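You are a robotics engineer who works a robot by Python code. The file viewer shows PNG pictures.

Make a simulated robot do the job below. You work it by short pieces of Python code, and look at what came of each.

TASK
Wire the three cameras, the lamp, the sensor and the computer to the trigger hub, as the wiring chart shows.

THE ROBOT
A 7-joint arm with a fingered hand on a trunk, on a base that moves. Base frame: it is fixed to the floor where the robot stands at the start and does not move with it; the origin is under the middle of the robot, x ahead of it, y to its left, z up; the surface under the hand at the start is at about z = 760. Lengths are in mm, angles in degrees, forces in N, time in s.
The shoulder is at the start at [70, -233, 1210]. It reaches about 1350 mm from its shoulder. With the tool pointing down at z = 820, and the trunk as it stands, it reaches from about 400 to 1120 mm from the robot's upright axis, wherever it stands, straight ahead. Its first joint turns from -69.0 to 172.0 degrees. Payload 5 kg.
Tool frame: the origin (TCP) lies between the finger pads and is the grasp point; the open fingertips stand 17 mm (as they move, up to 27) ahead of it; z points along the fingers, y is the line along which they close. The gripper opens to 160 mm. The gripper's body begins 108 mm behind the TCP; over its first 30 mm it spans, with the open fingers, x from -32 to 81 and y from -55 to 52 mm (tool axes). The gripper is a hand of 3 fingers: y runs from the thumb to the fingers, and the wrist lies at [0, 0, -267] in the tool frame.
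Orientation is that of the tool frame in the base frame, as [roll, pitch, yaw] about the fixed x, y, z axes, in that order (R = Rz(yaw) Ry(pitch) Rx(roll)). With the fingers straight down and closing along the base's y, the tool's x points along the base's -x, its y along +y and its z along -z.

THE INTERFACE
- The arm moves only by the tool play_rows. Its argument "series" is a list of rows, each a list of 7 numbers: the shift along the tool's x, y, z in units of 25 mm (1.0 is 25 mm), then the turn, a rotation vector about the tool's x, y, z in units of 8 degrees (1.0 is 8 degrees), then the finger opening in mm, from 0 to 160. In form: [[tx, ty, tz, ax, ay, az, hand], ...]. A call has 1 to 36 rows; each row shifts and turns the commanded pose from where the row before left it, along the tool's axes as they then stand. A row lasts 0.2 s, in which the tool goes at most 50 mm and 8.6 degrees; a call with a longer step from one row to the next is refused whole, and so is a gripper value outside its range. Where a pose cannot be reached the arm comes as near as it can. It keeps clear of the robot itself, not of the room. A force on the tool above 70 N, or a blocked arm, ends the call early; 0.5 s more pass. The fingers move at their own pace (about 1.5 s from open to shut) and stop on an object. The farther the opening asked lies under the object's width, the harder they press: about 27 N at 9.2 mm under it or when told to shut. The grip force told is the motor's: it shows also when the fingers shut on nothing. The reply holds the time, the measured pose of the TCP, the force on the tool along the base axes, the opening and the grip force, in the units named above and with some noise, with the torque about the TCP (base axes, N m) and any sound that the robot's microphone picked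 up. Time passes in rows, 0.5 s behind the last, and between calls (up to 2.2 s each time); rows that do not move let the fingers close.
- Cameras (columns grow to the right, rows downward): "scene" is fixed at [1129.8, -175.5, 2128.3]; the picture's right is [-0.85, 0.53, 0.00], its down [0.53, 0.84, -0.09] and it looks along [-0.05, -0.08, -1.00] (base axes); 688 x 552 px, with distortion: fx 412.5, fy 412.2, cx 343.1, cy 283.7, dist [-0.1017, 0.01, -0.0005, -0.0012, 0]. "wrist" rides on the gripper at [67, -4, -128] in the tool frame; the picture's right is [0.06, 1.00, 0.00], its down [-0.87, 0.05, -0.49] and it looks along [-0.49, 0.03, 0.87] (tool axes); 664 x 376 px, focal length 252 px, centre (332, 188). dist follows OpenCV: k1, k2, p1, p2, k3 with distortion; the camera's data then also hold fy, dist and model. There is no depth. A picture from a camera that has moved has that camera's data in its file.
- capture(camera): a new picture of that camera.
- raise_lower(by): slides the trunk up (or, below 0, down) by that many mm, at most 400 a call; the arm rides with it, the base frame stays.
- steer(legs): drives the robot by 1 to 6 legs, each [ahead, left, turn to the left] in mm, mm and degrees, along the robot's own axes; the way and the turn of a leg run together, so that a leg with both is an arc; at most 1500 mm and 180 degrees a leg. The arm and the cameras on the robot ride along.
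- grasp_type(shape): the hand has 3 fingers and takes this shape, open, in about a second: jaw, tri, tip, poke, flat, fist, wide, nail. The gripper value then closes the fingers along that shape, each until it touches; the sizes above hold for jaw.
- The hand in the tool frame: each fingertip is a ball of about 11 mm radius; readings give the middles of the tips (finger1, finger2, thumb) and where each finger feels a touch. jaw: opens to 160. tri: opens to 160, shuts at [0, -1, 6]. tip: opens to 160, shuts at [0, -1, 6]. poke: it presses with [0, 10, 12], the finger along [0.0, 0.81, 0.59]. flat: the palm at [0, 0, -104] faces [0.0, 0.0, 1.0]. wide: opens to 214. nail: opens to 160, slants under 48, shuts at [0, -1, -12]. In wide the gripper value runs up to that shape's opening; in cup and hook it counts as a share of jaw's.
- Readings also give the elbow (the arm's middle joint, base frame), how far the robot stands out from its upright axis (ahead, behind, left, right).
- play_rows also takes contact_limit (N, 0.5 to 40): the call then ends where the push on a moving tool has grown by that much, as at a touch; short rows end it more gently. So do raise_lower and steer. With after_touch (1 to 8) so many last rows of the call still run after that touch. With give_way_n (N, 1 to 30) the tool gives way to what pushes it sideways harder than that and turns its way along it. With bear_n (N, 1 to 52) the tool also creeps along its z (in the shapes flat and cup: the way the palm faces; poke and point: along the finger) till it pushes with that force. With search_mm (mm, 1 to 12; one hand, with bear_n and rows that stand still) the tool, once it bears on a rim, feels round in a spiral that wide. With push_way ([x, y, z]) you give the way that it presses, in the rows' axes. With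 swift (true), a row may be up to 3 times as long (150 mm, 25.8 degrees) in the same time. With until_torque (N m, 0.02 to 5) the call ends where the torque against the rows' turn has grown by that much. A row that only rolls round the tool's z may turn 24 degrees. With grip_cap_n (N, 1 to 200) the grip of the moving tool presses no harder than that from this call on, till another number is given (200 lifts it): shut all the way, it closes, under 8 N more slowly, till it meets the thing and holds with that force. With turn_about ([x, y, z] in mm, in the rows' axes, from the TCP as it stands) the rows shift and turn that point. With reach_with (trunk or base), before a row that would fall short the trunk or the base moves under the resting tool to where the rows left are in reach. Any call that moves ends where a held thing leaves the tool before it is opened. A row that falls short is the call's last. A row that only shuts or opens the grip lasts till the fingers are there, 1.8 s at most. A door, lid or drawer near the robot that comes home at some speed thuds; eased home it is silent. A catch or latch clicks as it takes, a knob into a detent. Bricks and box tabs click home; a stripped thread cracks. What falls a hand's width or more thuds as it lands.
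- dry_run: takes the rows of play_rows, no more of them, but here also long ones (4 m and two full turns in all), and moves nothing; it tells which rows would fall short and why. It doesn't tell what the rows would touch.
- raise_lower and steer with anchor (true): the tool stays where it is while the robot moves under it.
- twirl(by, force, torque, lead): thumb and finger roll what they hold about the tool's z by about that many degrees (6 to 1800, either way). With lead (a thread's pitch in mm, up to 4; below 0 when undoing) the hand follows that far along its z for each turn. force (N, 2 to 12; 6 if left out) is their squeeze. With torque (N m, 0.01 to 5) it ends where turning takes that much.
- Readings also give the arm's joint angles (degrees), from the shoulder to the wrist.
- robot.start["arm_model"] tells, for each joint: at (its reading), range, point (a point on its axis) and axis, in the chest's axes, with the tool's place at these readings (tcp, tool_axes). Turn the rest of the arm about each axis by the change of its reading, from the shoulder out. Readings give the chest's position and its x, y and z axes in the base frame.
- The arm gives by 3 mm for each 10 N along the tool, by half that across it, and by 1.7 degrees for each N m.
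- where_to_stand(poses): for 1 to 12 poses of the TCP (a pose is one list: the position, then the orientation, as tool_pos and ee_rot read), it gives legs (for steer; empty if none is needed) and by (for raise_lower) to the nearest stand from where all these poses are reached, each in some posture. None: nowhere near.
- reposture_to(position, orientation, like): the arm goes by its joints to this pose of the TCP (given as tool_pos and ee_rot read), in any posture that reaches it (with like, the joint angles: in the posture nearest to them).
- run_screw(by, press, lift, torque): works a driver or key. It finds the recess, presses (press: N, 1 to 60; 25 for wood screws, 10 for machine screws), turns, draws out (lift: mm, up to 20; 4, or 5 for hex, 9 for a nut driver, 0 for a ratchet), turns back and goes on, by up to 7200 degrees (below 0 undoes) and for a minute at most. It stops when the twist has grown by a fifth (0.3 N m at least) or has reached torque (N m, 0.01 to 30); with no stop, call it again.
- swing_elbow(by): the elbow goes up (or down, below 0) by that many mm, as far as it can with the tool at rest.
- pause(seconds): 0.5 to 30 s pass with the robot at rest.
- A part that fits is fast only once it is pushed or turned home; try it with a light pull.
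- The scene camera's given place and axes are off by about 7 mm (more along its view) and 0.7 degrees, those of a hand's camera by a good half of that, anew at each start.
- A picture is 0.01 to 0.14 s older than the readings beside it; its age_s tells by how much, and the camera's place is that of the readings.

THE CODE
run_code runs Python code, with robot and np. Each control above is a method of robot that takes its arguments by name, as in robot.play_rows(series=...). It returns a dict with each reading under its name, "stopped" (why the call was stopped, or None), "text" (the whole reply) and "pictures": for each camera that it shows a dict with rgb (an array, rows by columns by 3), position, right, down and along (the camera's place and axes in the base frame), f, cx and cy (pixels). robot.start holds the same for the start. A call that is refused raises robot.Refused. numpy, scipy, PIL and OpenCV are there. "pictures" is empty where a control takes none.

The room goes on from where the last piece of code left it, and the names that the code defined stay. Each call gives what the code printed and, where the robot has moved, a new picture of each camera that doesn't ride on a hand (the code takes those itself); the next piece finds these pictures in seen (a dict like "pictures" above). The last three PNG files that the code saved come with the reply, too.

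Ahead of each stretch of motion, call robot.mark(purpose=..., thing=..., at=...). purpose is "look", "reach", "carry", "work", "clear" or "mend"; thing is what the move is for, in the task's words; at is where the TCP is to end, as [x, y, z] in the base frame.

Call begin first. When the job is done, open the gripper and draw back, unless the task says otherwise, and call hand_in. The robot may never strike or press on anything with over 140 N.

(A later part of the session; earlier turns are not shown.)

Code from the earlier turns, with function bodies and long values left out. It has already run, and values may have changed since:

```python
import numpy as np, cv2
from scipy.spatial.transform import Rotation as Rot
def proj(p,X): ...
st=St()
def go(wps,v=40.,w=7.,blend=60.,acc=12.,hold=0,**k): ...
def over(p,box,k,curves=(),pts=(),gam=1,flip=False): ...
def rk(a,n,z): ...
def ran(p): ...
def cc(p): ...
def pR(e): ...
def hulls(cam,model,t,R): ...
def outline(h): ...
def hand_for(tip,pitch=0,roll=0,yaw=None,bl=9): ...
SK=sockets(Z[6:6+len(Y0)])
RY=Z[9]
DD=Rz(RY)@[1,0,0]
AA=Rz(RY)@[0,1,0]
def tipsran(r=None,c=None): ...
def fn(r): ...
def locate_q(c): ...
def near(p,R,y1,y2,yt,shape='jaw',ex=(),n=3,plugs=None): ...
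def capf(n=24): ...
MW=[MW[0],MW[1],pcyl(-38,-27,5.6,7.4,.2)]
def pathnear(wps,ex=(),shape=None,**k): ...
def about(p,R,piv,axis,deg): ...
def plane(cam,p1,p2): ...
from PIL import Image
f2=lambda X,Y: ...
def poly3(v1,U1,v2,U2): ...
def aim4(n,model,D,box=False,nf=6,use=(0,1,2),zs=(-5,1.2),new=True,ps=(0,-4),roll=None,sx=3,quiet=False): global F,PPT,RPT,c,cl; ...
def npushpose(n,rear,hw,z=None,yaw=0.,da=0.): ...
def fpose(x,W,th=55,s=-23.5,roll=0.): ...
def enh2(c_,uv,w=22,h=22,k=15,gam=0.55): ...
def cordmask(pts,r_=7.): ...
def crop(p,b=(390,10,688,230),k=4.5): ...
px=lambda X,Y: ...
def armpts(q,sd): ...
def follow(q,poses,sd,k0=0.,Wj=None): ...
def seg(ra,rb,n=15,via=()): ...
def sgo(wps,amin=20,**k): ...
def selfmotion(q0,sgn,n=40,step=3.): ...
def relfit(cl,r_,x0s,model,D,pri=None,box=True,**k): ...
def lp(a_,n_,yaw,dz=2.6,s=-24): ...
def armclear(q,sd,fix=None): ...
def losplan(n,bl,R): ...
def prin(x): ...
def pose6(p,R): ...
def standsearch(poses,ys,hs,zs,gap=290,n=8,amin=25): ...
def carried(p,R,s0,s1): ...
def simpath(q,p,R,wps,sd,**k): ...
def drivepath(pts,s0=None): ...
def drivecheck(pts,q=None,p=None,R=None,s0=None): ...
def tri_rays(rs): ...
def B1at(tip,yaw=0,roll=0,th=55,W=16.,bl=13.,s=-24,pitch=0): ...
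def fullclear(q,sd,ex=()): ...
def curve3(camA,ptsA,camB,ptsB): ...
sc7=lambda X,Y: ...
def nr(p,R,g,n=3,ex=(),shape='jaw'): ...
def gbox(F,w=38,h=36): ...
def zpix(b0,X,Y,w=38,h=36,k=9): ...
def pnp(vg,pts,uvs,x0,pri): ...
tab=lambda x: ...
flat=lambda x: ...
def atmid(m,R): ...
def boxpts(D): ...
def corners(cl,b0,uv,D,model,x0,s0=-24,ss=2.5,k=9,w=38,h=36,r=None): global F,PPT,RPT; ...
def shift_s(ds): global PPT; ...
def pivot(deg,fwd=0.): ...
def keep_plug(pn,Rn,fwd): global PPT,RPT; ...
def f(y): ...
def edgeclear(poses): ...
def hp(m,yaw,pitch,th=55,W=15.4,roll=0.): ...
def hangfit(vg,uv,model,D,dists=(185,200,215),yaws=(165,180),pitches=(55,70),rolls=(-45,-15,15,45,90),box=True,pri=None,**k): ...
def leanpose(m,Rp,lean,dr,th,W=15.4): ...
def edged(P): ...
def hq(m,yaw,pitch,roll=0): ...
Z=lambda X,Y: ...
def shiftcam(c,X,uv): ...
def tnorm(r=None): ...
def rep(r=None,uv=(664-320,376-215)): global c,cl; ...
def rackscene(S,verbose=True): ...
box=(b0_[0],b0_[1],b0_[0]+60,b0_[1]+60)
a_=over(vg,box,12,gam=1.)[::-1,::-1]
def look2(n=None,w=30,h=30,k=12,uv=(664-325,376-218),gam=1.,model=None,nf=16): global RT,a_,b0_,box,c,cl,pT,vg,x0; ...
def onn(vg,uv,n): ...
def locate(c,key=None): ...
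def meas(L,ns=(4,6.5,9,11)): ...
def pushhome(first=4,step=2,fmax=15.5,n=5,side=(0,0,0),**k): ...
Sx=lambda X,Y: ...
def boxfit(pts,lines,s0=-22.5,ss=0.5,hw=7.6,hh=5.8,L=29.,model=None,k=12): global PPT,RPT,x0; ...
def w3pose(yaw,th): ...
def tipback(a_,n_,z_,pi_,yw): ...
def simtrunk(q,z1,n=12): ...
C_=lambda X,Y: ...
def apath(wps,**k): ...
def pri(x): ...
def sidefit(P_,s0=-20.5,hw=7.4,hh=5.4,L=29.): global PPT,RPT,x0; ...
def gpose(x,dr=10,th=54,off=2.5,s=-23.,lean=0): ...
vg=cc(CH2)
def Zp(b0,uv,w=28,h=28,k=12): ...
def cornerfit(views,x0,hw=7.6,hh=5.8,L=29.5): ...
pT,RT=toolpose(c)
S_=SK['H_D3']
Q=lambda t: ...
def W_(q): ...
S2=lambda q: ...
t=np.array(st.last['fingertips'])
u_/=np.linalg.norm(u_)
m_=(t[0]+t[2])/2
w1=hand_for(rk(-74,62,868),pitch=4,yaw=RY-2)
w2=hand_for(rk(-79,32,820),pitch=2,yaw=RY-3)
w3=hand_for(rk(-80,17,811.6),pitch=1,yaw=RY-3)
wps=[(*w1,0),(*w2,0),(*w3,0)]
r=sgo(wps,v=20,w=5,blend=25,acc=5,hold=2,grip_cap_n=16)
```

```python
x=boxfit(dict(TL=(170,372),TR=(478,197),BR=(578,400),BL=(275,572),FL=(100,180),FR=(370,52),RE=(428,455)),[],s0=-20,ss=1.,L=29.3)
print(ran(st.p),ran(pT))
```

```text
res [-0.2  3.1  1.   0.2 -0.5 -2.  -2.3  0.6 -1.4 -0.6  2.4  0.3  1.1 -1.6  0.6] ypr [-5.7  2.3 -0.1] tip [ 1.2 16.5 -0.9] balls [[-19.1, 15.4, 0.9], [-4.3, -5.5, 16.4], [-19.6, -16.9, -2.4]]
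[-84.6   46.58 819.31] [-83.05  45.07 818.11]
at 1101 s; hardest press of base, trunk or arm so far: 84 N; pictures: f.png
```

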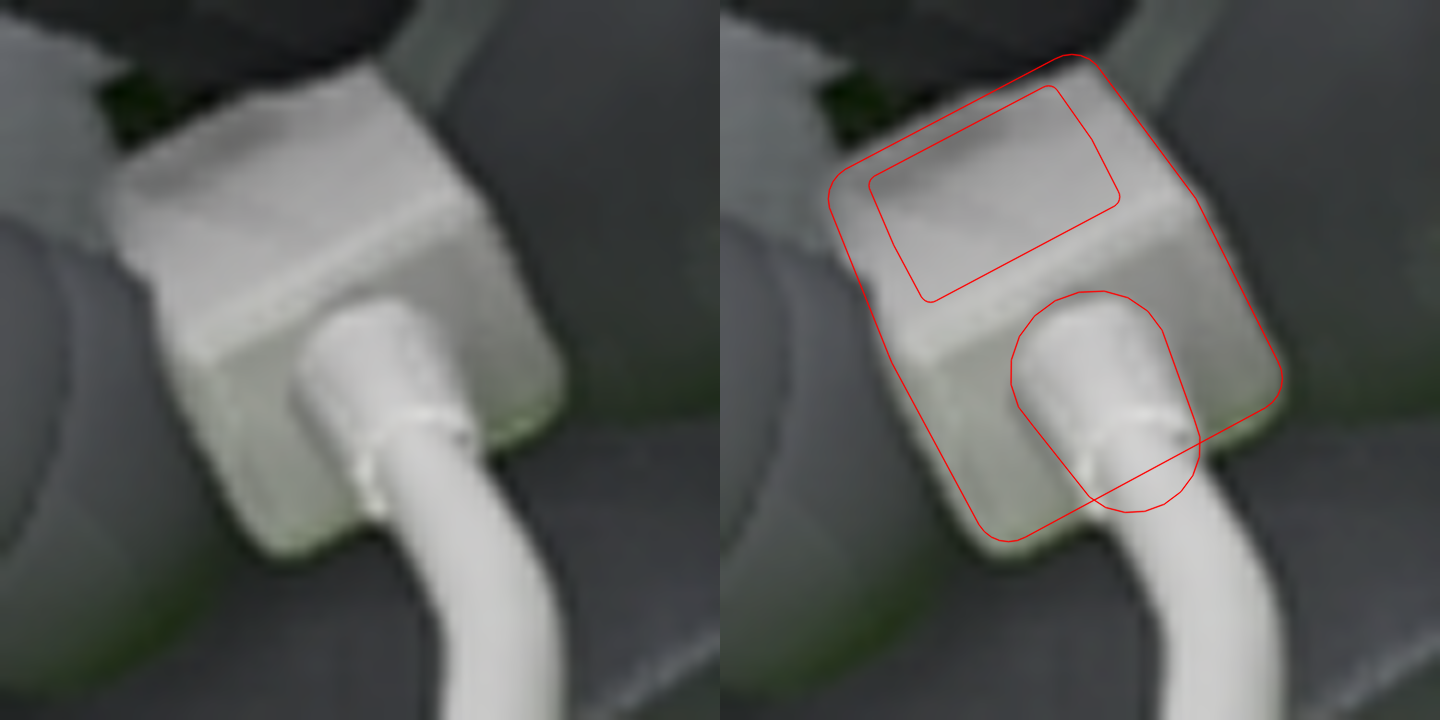

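```python
off=pT-st.p   # real minus commanded
offR=RT@st.R.T
p,R=hand_for(S_-DD*1.5+[0,0,0.1],pitch=3,roll=0,yaw=RY-4)
robot.mark(purpose='work',thing='white plug into HUB DATA 3',at=hand_for(S_+DD*9)[0].tolist())
pm,Rm=hand_for(S_-DD*8,pitch=3,roll=0,yaw=RY-4)
r=go([(pm-off,offR.T@Rm,0),(p-off,offR.T@R,0)],v=4,w=2,acc=2,blend=3,hold=2);print(r['fingertips'],tnorm())
look2('H_D3',gam=.75)
```

```text
t 1102.4 pos [610.3, -126.7, 818.9] rot [147.2, 33.8, 112.9] F [-0.5, 0.8, -0.1] M [0.0, 0.02, -0.04] w 5.6 gf 11.2 stop None
[[14.4, 16.5, 7.4], [-14.6, 9.4, 4.8], [0.5, -12.7, 4.2]] [[-7.3, 1.7, -0.8], [3.6, -3.1, -9.6], [8.9, -0.7, 0.5]]
sockets ['C_TRIG'] shift [ 1.73 -0.25 -0.22  0.    0.03 -0.02] res 0.0225
F [-0.3  0.4  0.1] gf 11.2 ypr [-3.9  3.  -0.1] tip [-0.4  1.2  0.1] [[-7.3, 1.7, -0.8], [3.6, -3.1, -9.6], [8.9, -0.7, 0.5]]
at 1102 s; hardest press of base, trunk or arm so far: 84 N; pictures: scene, f.png, w.png
```

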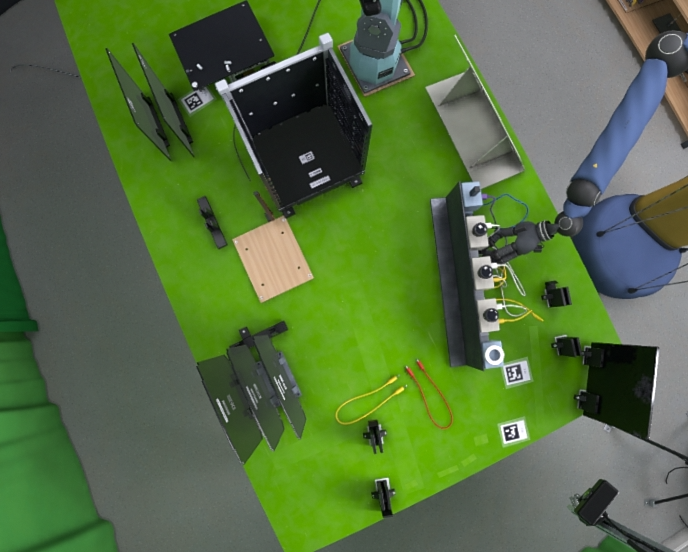

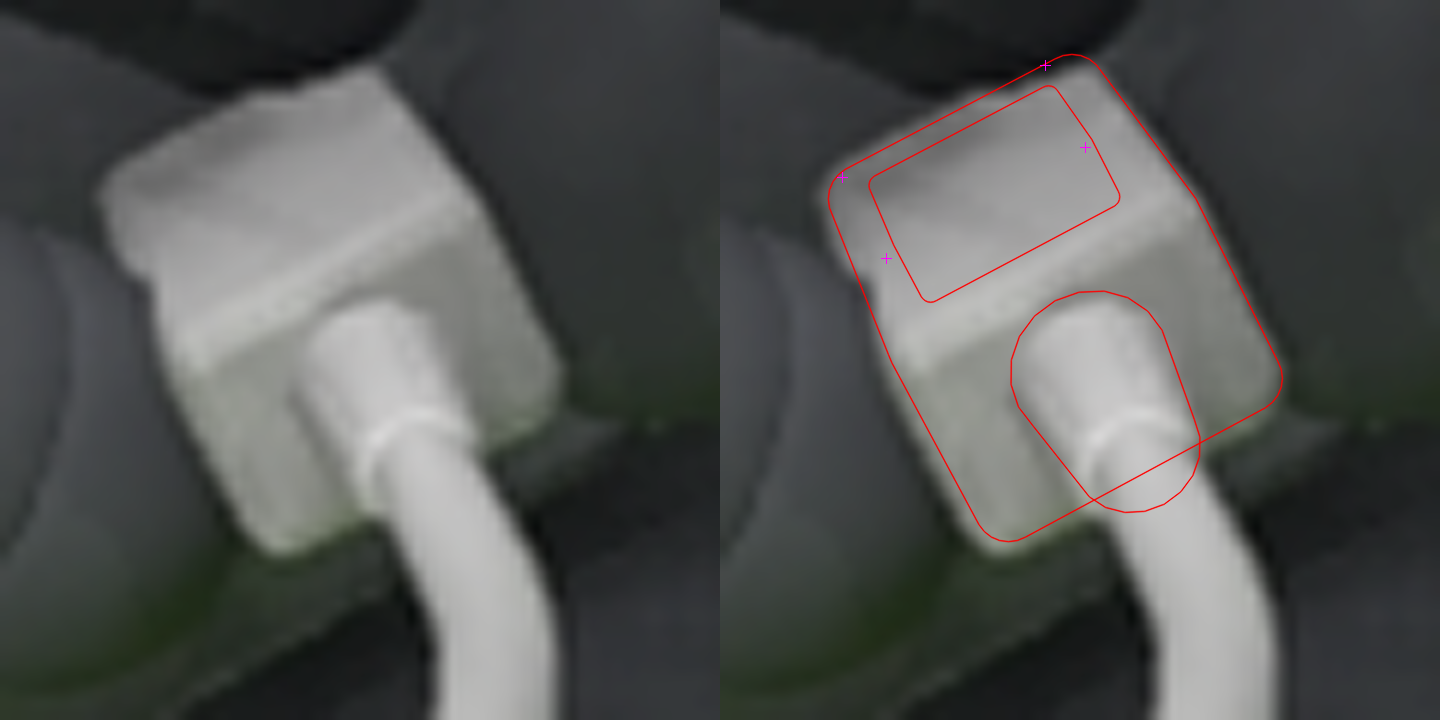

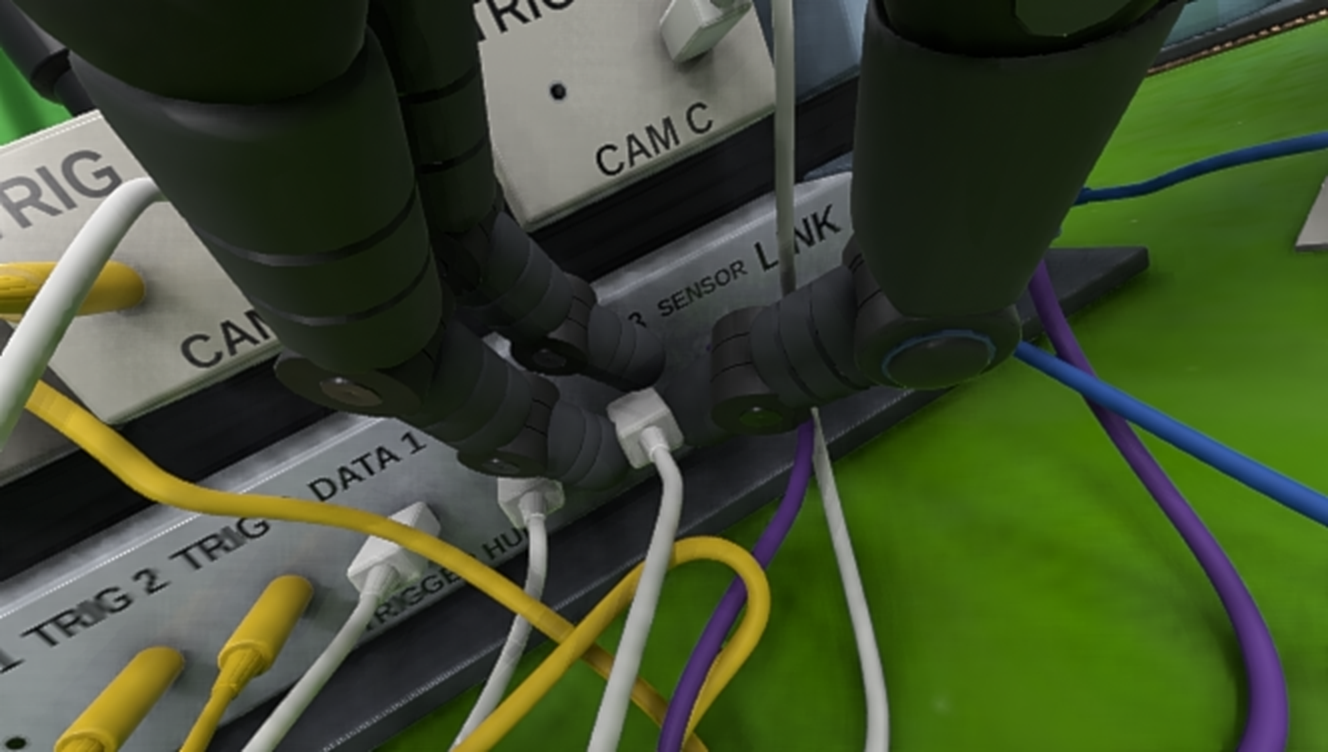

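```python
r=pushhome(4,2,fmax=3,n=2,side=AA*0.3)
```

```text
t 1103.5 F [ 0.3  0.9 -0.3] gf 11.0 mid [ 1.3 26.1  0.6] f2 [-4.5 10.5 16.9] [[-7.6, 0.6, -0.0], [3.2, -2.3, -9.4], [8.9, -1.2, 0.5]] None None
t 1104.4 F [0.5 2.6 0.1] gf 16.1 mid [ 1.5 24.6  0.4] f2 [-4.3  9.  16.7] [[-7.3, 1.6, -0.1], [2.2, -4.5, -9.7], [7.9, -0.3, 1.0]] None None
at 1104 s; hardest press of base, trunk or arm so far: 84 N; pictures: scene
```

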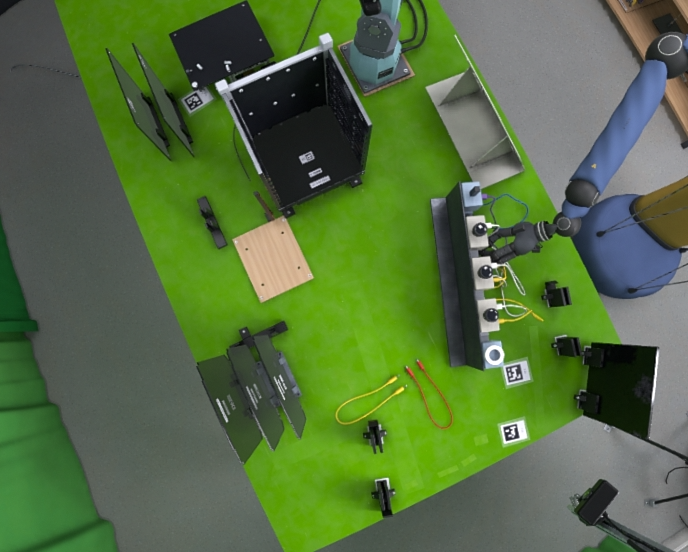

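```python
p,R=pivot(12,1.5)
r=go([(p,R,0)],v=3,w=2.5,acc=2,hold=2,quiet=True)
c=capf(3);cl=locate_q(c);T=tipsran(c=cl)-ran(S_)
print('F',fn(r).round(1),'gf',r['finger_force'],'mid',((T[0]+T[2])/2).round(1),'f2',T[1].round(1),tnorm(r),r.get('heard'),r['stopped'])
look2('H_D3',gam=.7)
```

```text
F [-0.3  3.4 -1.3] gf 16.5 mid [ 1.3 23.6  1.9] f2 [-10.7  16.1  19.5] [[-7.8, 1.1, 0.4], None, [8.1, -1.4, -0.2]] None None
sockets ['C_TRIG'] shift [ 1.12 -0.76  0.16  0.02  0.02 -0.01] res 0.0165
F [-0.3  3.4 -1.3] gf 16.5 ypr [-5.  -8.8 -0.4] tip [-1.1 -4.1  6.8] [[-7.8, 1.1, 0.4], None, [8.1, -1.4, -0.2]]
at 1106 s; hardest press of base, trunk or arm so far: 84 N; pictures: scene, f.png, w.png
```

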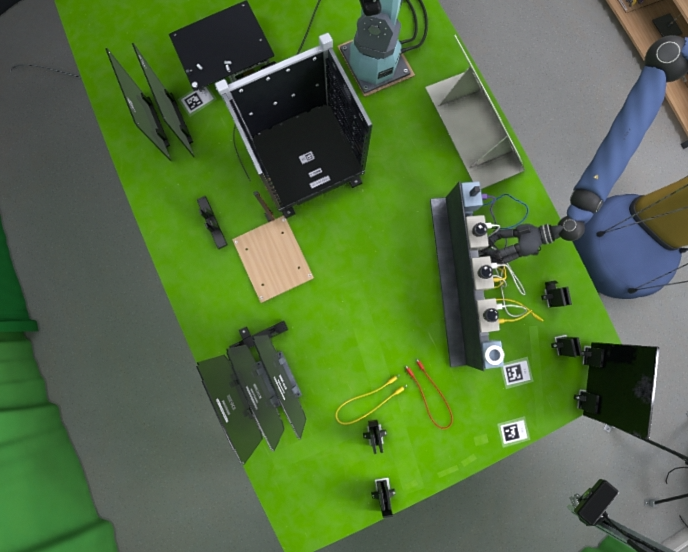

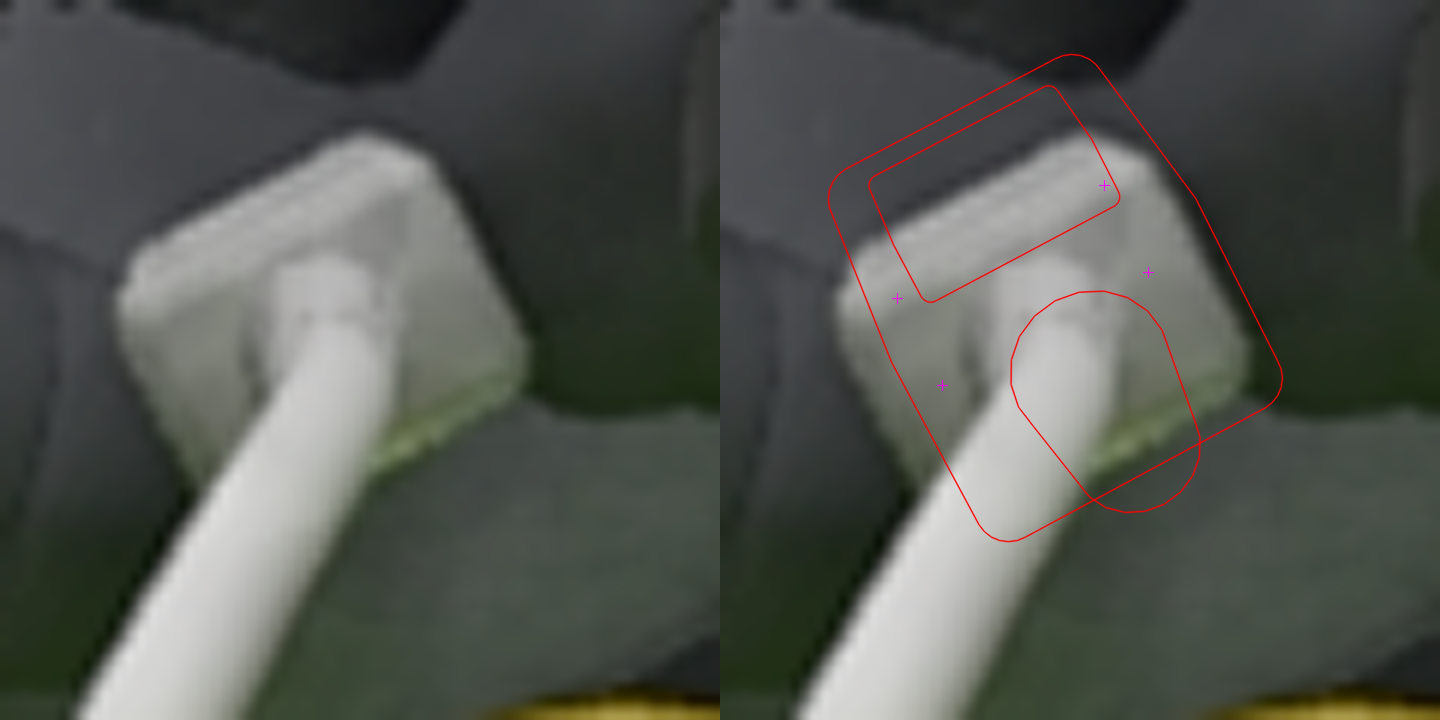

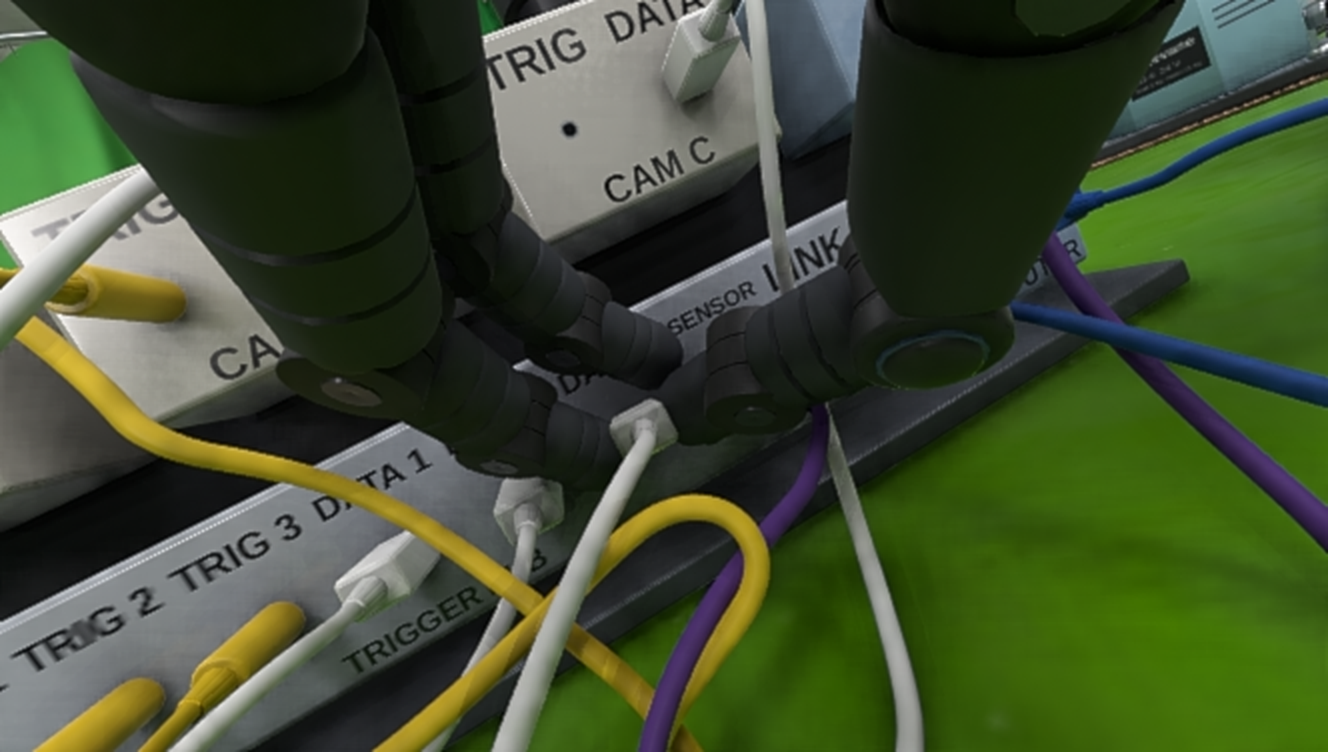

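```python
r=pushhome(3,2,fmax=15.5,n=5,side=[0,0,-0.8],grip_cap_n=17)
```

```text
t 1107.0 F [-0.3  7.9 -0.6] gf 16.3 mid [ 2.3 23.1  1.2] f2 [-10.   15.3  18.2] [[-7.4, 1.6, -0.4], None, [7.7, -2.2, -0.3]] None None
t 1107.7 F [-0.1 11.4 -0.4] gf 16.6 mid [ 2.4 22.6  1.3] f2 [-9.9 14.7 18.3] [[-6.9, 1.1, 0.7], None, [7.5, -1.3, -0.7]] None None
t 1108.4 F [-0.1 12.8 -0.4] gf 17.3 mid [ 1.9 20.4  1.6] f2 [-10.3  12.5  18.6] [[-6.3, 1.4, 0.6], None, [6.3, -2.3, -0.7]] None None
t 1109.1 F [-0.5 17.5  0.1] gf 17.2 mid [ 2.4 19.7  1.3] f2 [-9.8 11.8 18.3] [[-6.1, 1.7, 1.0], None, [5.6, -1.9, 0.3]] None None
at 1109 s; hardest press of base, trunk or arm so far: 84 N; pictures: scene
```

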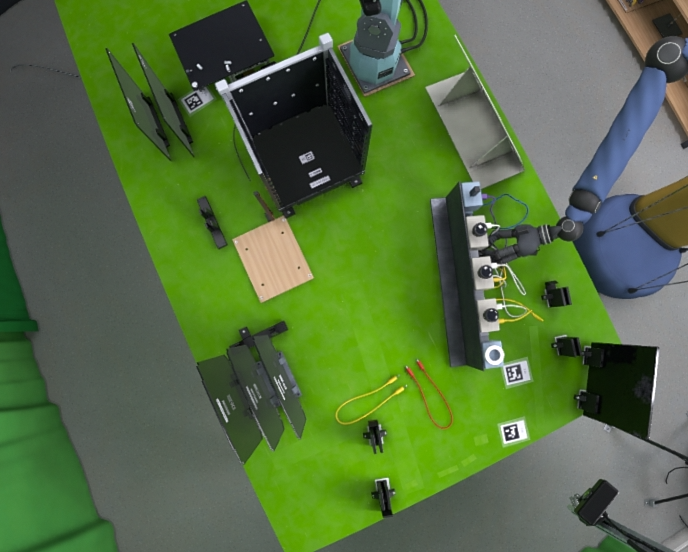

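```python
look2('H_D3',gam=.6);print(st.last['text'])
xs=np.r_[S_+DD*0,RY,0,0]
b_=over(vg,box,12,[outline(q) for q in hulls(vg,MW,xs[:3],pR(xs[3:]))],gam=.6)[::-1,::-1];Image.fromarray(np.hstack([a_,b_])).save('f.png')
```

```text
sockets ['C_TRIG'] shift [ 1.    0.   -0.18 -0.    0.02 -0.01] res 0.0135
F [-0.5 17.5  0.1] gf 17.2 ypr [-5.  -8.5 -0.4] tip [-0.2 -8.4  5.6] [[-6.1, 1.7, 1.0], None, [5.6, -1.9, 0.3]]
time_s: 1109.1
tool_pos: [618.1, -129.9, 818.4]
ee_rot: [138.1, 42.9, 106.2]
wrist_force: [-14.8, 6.3, -0.2]
mean force: [-15.85, 7.32, 0.06]
moment: [0.11, 0.09, 0.0]
width: 5.4
finger_force: 17.2
shape: jaw
fingertips: [[15.1, 17.0, 8.0], [-14.5, 3.0, 1.7], [0.1, -11.0, 2.6]]
touch: [[11.9, 12.0, 5.6], -, [2.0, -5.7, 4.4]]
joint angles: [20.4, 54.2, -52.3, 81.5, 14.3, -48.9, 27.4]
elbow: [18.9, -290.6, 1207.1]
joints allow a turn about the tool's z of: [250.0, -270.0]
trunk travel left (down, up): [-921.0, 19.0]
robot x, y, heading: [-365.9, 303.2, 15.1]
stands out: [871.0, 280.0, 280.0, 771.0]
chest position: [-359.9, 295.4, 1529.5]
chest axes: [[0.9649, 0.2627, -0.002], [-0.2627, 0.9649, 0.0047], [0.0032, -0.004, 1.0]]
hardest press of base, trunk or arm so far: 84 N
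stops so far: 2, the hardest at 76 N
at 1109 s; hardest press of base, trunk or arm so far: 84 N; pictures: w.png, f.png
```

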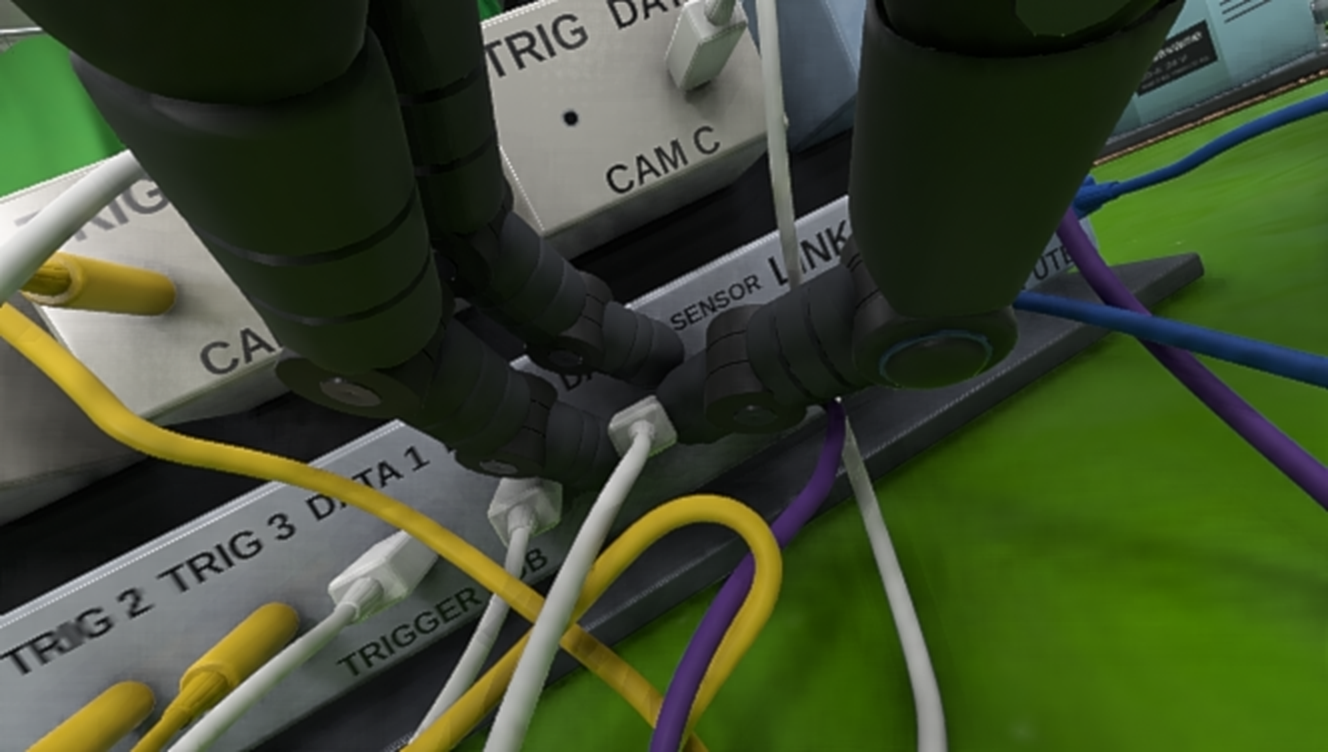

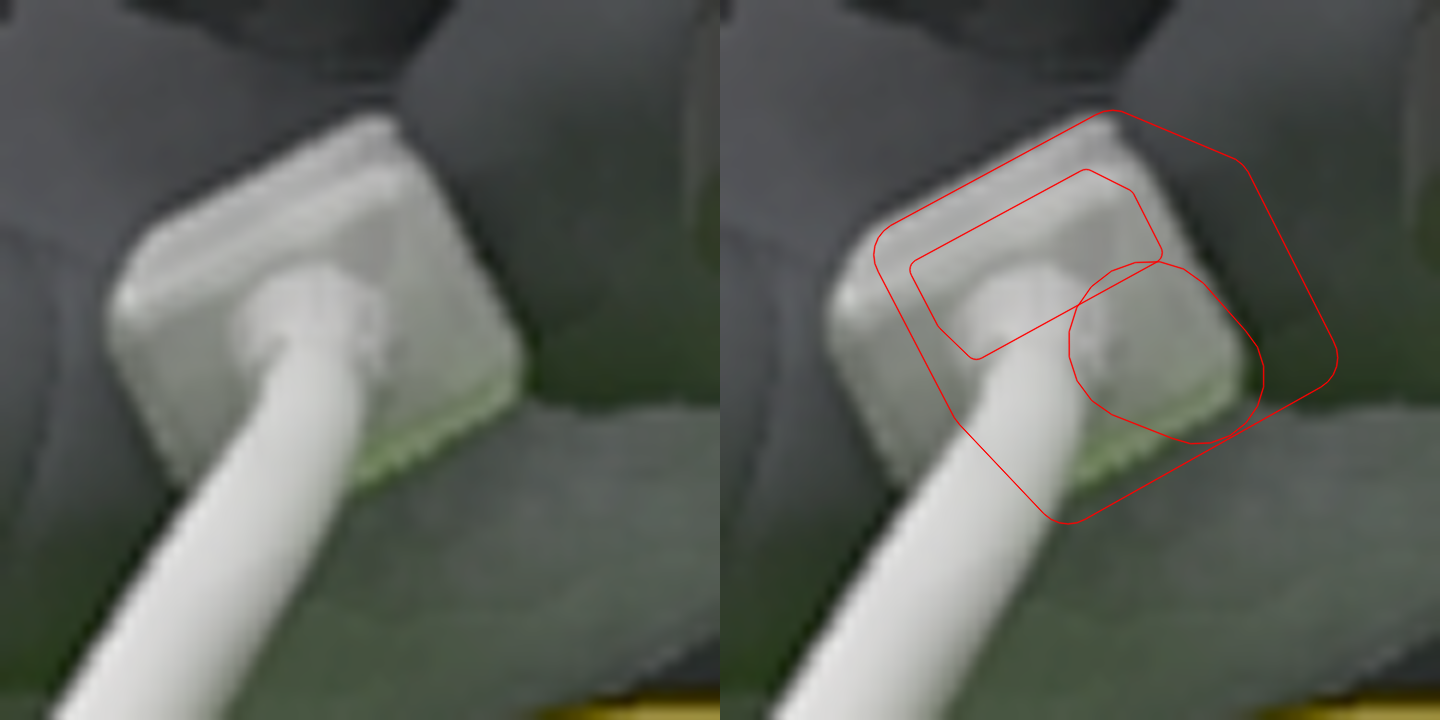

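```python
r=pushhome(-0.8,0.8,fmax=30,n=1,side=-AA*3.2)
look2('H_D3',gam=.6)
b_=over(vg,box,12,[outline(q) for q in hulls(vg,MW,xs[:3],pR(xs[3:]))],gam=.6)[::-1,::-1];Image.fromarray(np.hstack([a_,b_])).save('f.png')
```

```text
t 1110.0 F [ 3.3 13.5  0. ] gf 17.1 mid [ 1.5 19.7  0.9] f2 [-10.8  11.8  17.9] [[-6.4, 1.4, 0.9], None, [4.9, -1.1, 0.6]] None None
sockets ['C_TRIG'] shift [ 1.5   0.03 -0.3  -0.    0.03 -0.01] res 0.021
F [ 3.3 13.5  0. ] gf 17.1 ypr [-4.9 -8.7 -0.3] tip [-1.1 -8.4  5.3] [[-6.4, 1.4, 0.9], None, [4.9, -1.1, 0.6]]
at 1110 s; hardest press of base, trunk or arm so far: 84 N; pictures: scene, w.png, f.png
```

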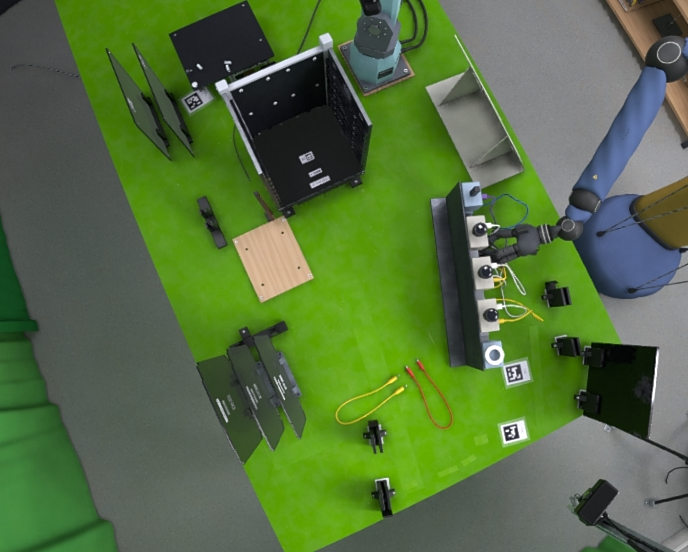

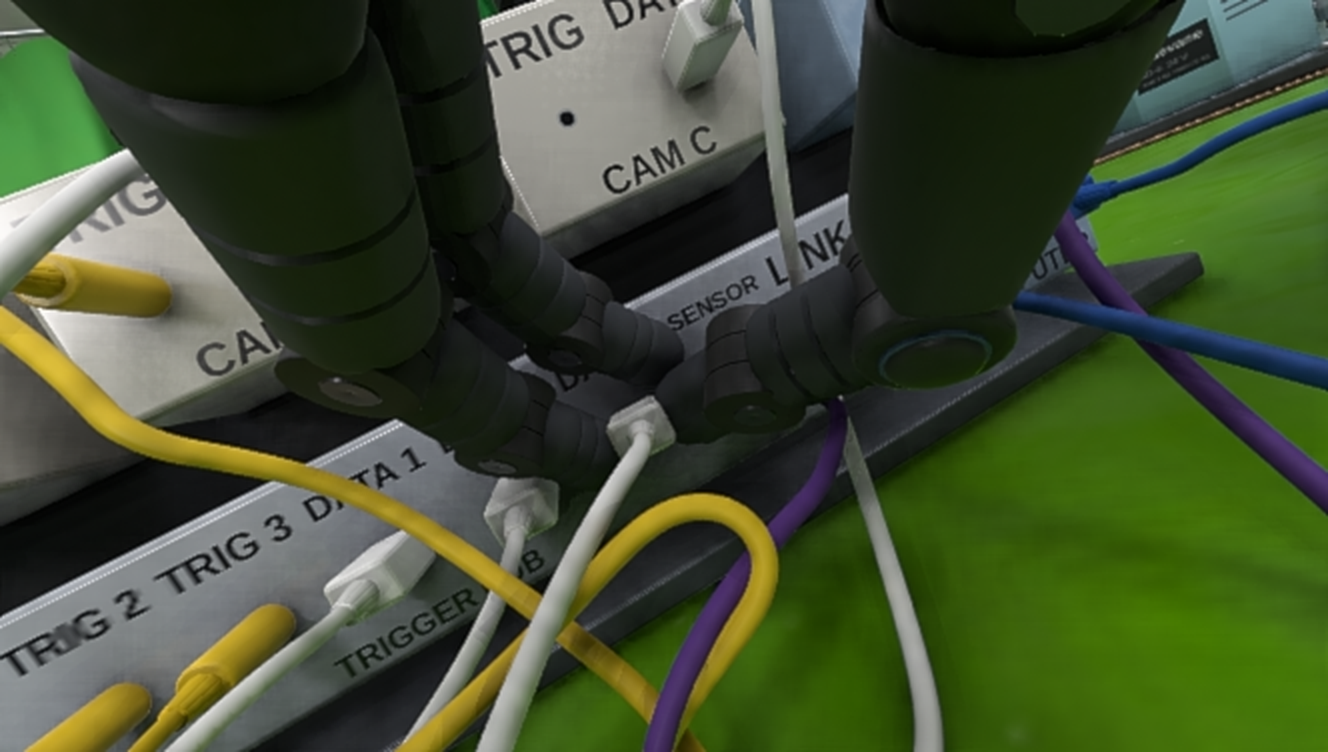

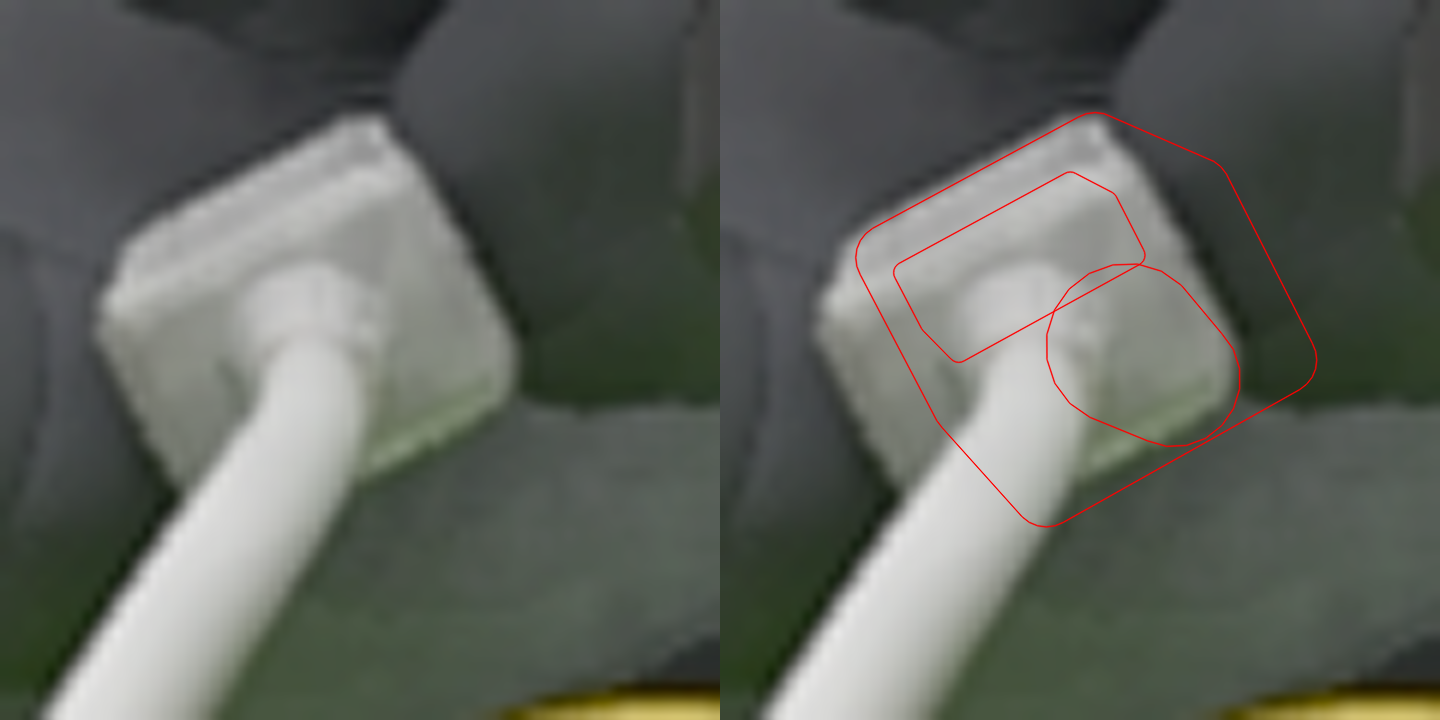

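```python
t=np.array(st.last['fingertips']);print(t,near(pT,RT,t[0,1],t[1,1],t[2,1],shape='jaw',n=4))
print(tipsran(c=cl)-ran(S_))
m_=(t[0]+t[2])/2;u_=(t[0]-t[2])/np.linalg.norm(t[0]-t[2])
print(ran(pT+RT@u_)-ran(pT))
for back in (0,4,6):
  for yw in (0,-3,-6):
    p,R=about(pT,RT,pT+RT@m_,[0,0,1],yw);p=p-DD*back-AA*3
    print(back,yw,near(p,R,t[0,1],t[1,1],t[2,1],shape='jaw',n=3))
```

```text
[[ 15.1  17.    8. ]
 [-14.5   3.    1.7]
 [  0.1 -11.    2.6]] [(-2.5, 'H_SENS', 'th1.0'), (-1.8, 'hub', 'f20.0'), (-1.5, 'H_D2', 'f10.5'), (18.3, 'tops', 'f21.25')]
[[ 17.47  17.82   1.25]
 [-10.75  11.76  17.94]
 [-14.53  21.57   0.64]]
[ 0.99 -0.12  0.02]
0 0 [(-5.2, 'H_SENS', 'th1.0'), (-1.8, 'hub', 'f20.0'), (0.9, 'H_D2', 'f10.5')]
0 -3 [(-3.6, 'H_SENS', 'th1.0'), (-1.1, 'hub', 'f20.0'), (0.7, 'H_D2', 'f10.5')]
0 -6 [(-1.9, 'H_SENS', 'th1.0'), (-0.4, 'hub', 'f20.0'), (0.6, 'H_D2', 'f10.5')]
4 0 [(-2.9, 'H_SENS', 'th1.0'), (0.9, 'H_D2', 'f10.5'), (2.2, 'hub', 'f20.0')]
4 -3 [(-1.4, 'H_SENS', 'th0.75'), (0.7, 'H_D2', 'f10.5'), (2.9, 'hub', 'f20.0')]
4 -6 [(-0.2, 'H_SENS', 'th0.75'), (0.6, 'H_D2', 'f10.5'), (3.6, 'hub', 'f20.0')]
6 0 [(-2.1, 'H_SENS', 'th0.75'), (1.0, 'H_D2', 'f10.5'), (4.2, 'hub', 'f20.0')]
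6 -3 [(-0.8, 'H_SENS', 'th0.75'), (0.7, 'H_D2', 'f10.5'), (4.9, 'hub', 'f20.0')]
6 -6 [(0.6, 'H_D2', 'f10.5'), (0.6, 'H_SENS', 'th0.75'), (5.6, 'hub', 'f20.0')]
at 1110 s; hardest press of base, trunk or arm so far: 84 N; pictures: none, as the robot has not moved
```

```python
def tipsg(g): return np.array([[15,g/2+10.6,6],[-15,g/2+10.6,6],[0,-g/2-11.2,4.6]])
for g in (13.5,4):
    tg=tipsg(g);print(g,(np.array([ran(pT+RT@q) for q in tg])-ran(S_)).round(1))
tg=tipsg(4);ug=(tg[0]-tg[2])/np.linalg.norm(tg[0]-tg[2]);mg=(tg[0]+tg[2])/2
# level the line between the two tips
want=AA*np.cos(np.radians(3))+DD*np.sin(np.radians(3));cur=RT@ug
Qr=Rot.align_vectors([want],[cur])[0];print(np.degrees(Qr.magnitude()))
Rq=Qr.as_matrix()@RT
for n_ in (42,38):
    p=S_-DD*n_+AA*1.0-Rq@mg;print((np.array([ran(p+Rq@q) for q in tg])-ran(S_)).round(1),near(p,Rq,*tg[:,1],shape='jaw',n=4))
print(ran(st.p)-ran(pT))
```

```text
13.5 [[ 17.5  19.4   2.6]
 [  1.3   4.5  23. ]
 [-20.2  21.5  -3.8]]
4 [[ 13.6  20.5   0.2]
 [ -2.6   5.6  20.7]
 [-16.3  20.4  -1.5]]
4.58300579641579
[[ 15.9  41.2   0. ]
 [  0.1  27.2  21.3]
 [-13.9  42.8   0. ]] [(5.3, 'H_D2', 'f10.5'), (10.4, 'H_SENS', 'th0.25'), (17.5, 'hub', 'f20.0'), (27.7, 'B_DATA', 'f22.0')]
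[[ 15.9  37.2   0. ]
 [  0.1  23.2  21.3]
 [-13.9  38.8   0. ]] [(4.0, 'H_D2', 'f10.5'), (8.5, 'H_SENS', 'th0.5'), (13.5, 'hub', 'f20.0'), (25.3, 'B_DATA', 'f22.0')]
[-3.76 -3.75  0.95]
at 1110 s; hardest press of base, trunk or arm so far: 84 N; pictures: none, as the robot has not moved
```

```python
r=pushhome(0.8,0.8,fmax=30,n=1,side=-AA*3.5)
look2('H_D3',gam=.6)
b_=over(vg,box,12,[outline(q) for q in hulls(vg,MW,xs[:3],pR(xs[3:]))],gam=.6)[::-1,::-1];Image.fromarray(np.hstack([a_,b_])).save('f.png')
```

```text
t 1110.9 F [ 6.9 13.8 -1.2] gf 17.0 mid [ 0.  17.5  1.3] f2 [-12.9  10.   18.3] [[-8.0, 1.2, 2.2], None, [5.3, -0.5, 1.5]] None None
sockets ['C_TRIG'] shift [ 1.37 -0.57  0.01  0.01  0.02 -0.01] res 0.0195
F [ 6.9 13.8 -1.2] gf 17.0 ypr [-5.  -8.9 -0.1] tip [ -3.2 -10.2   5.7] [[-8.0, 1.2, 2.2], None, [5.3, -0.5, 1.5]]
at 1111 s; hardest press of base, trunk or arm so far: 84 N; pictures: scene, w.png, f.png
```

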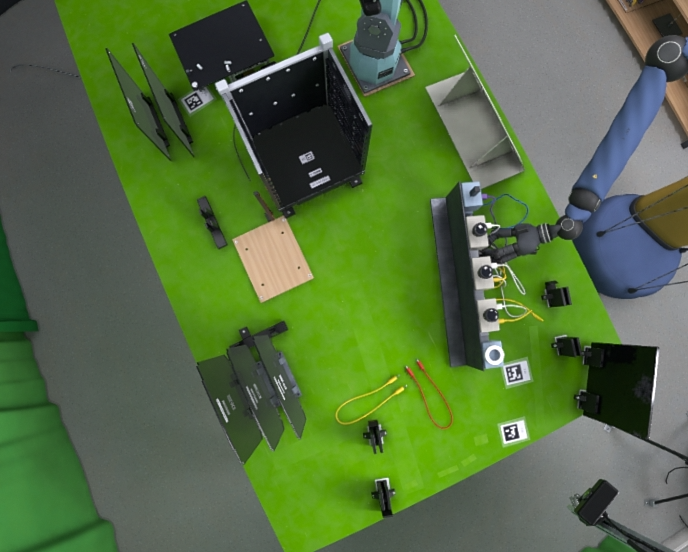

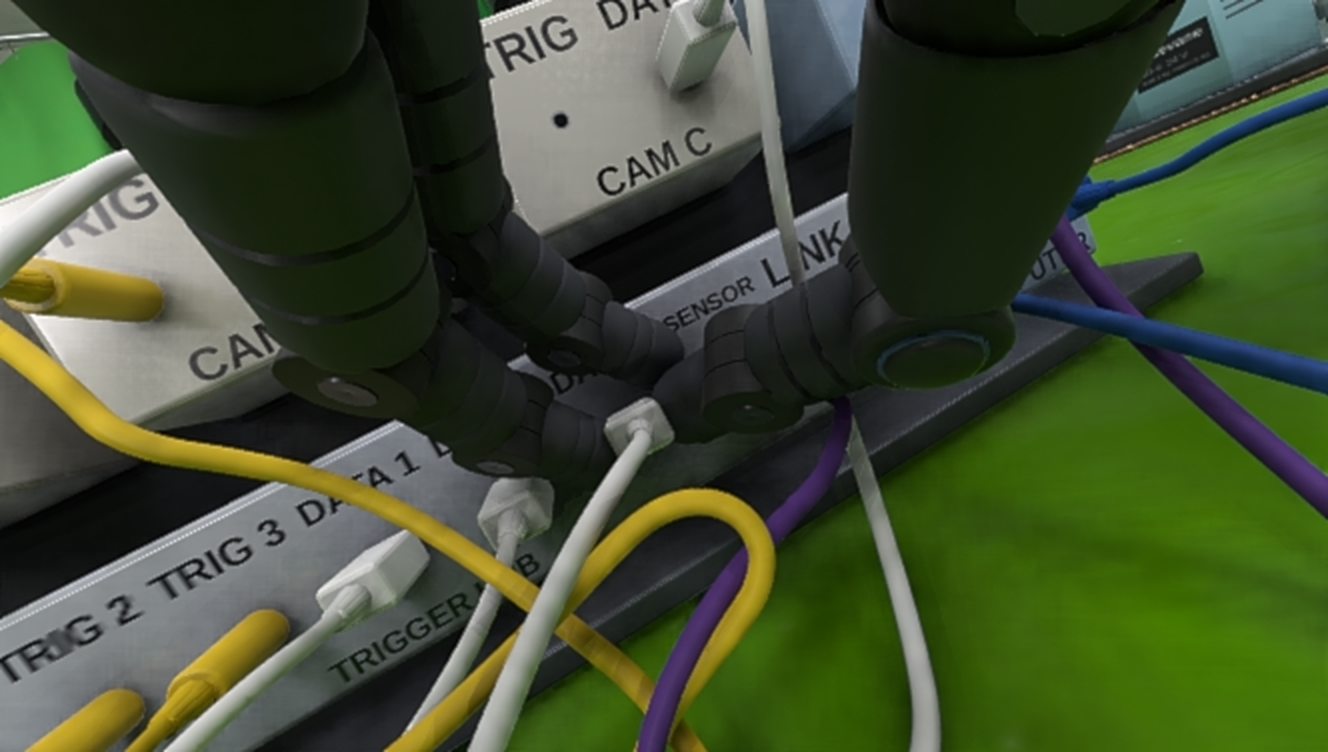

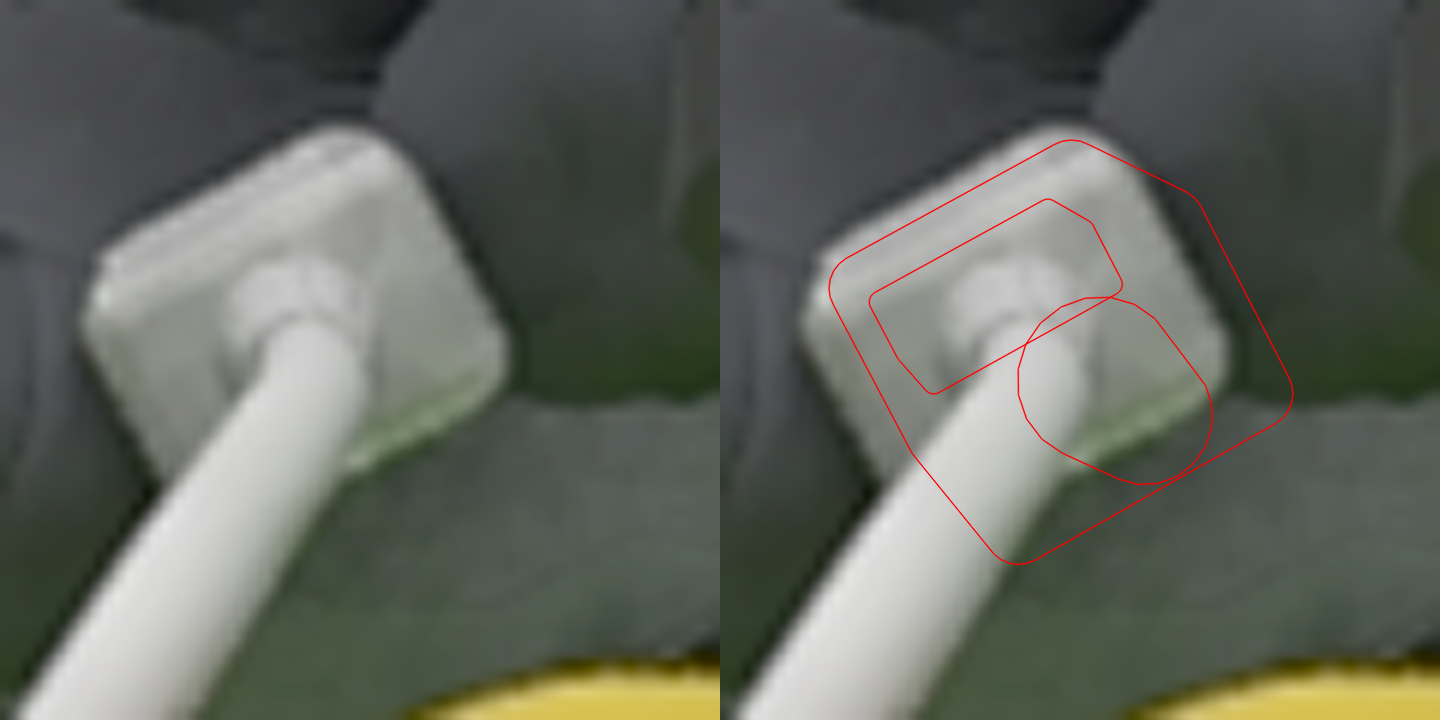

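```python
print('cam',ran(np.array(vg['position']))-ran(S_))
cB=capf(40);clB=locate(cB);vB=cc(clB)
def rect_rear(v,x,L=29.3): return proj(v,[x[:3]+pR(x[3:])@q for q in [(-L,7.6,5.8),(-L,-7.6,5.8),(-L,-7.6,-5.8),(-L,7.6,-5.8)]])
bx2=(664-345,376-285,664-235,376-185)
def showB(xlist,k=9,gam=.6):
    ol=[]
    for x in xlist: ol+=[outline(q) for q in hulls(vB,MW,x[:3],pR(x[3:]))[:1]]+[np.vstack([rect_rear(vB,x),rect_rear(vB,x)[:1]])]
    Image.fromarray(np.hstack([over(vB,bx2,k,gam=gam)[::-1,::-1],over(vB,bx2,k,ol,gam=gam)[::-1,::-1]])).save('f.png')
showB([np.r_[SK['H_D2'],RY,0,0],xs],k=7)
```

```text
cam [ 13.12 160.26  31.16]
sockets ['C_TRIG'] shift [ 1.37 -0.57  0.01  0.01  0.02 -0.01] res 0.0195
at 1111 s; hardest press of base, trunk or arm so far: 84 N; pictures: f.png
```

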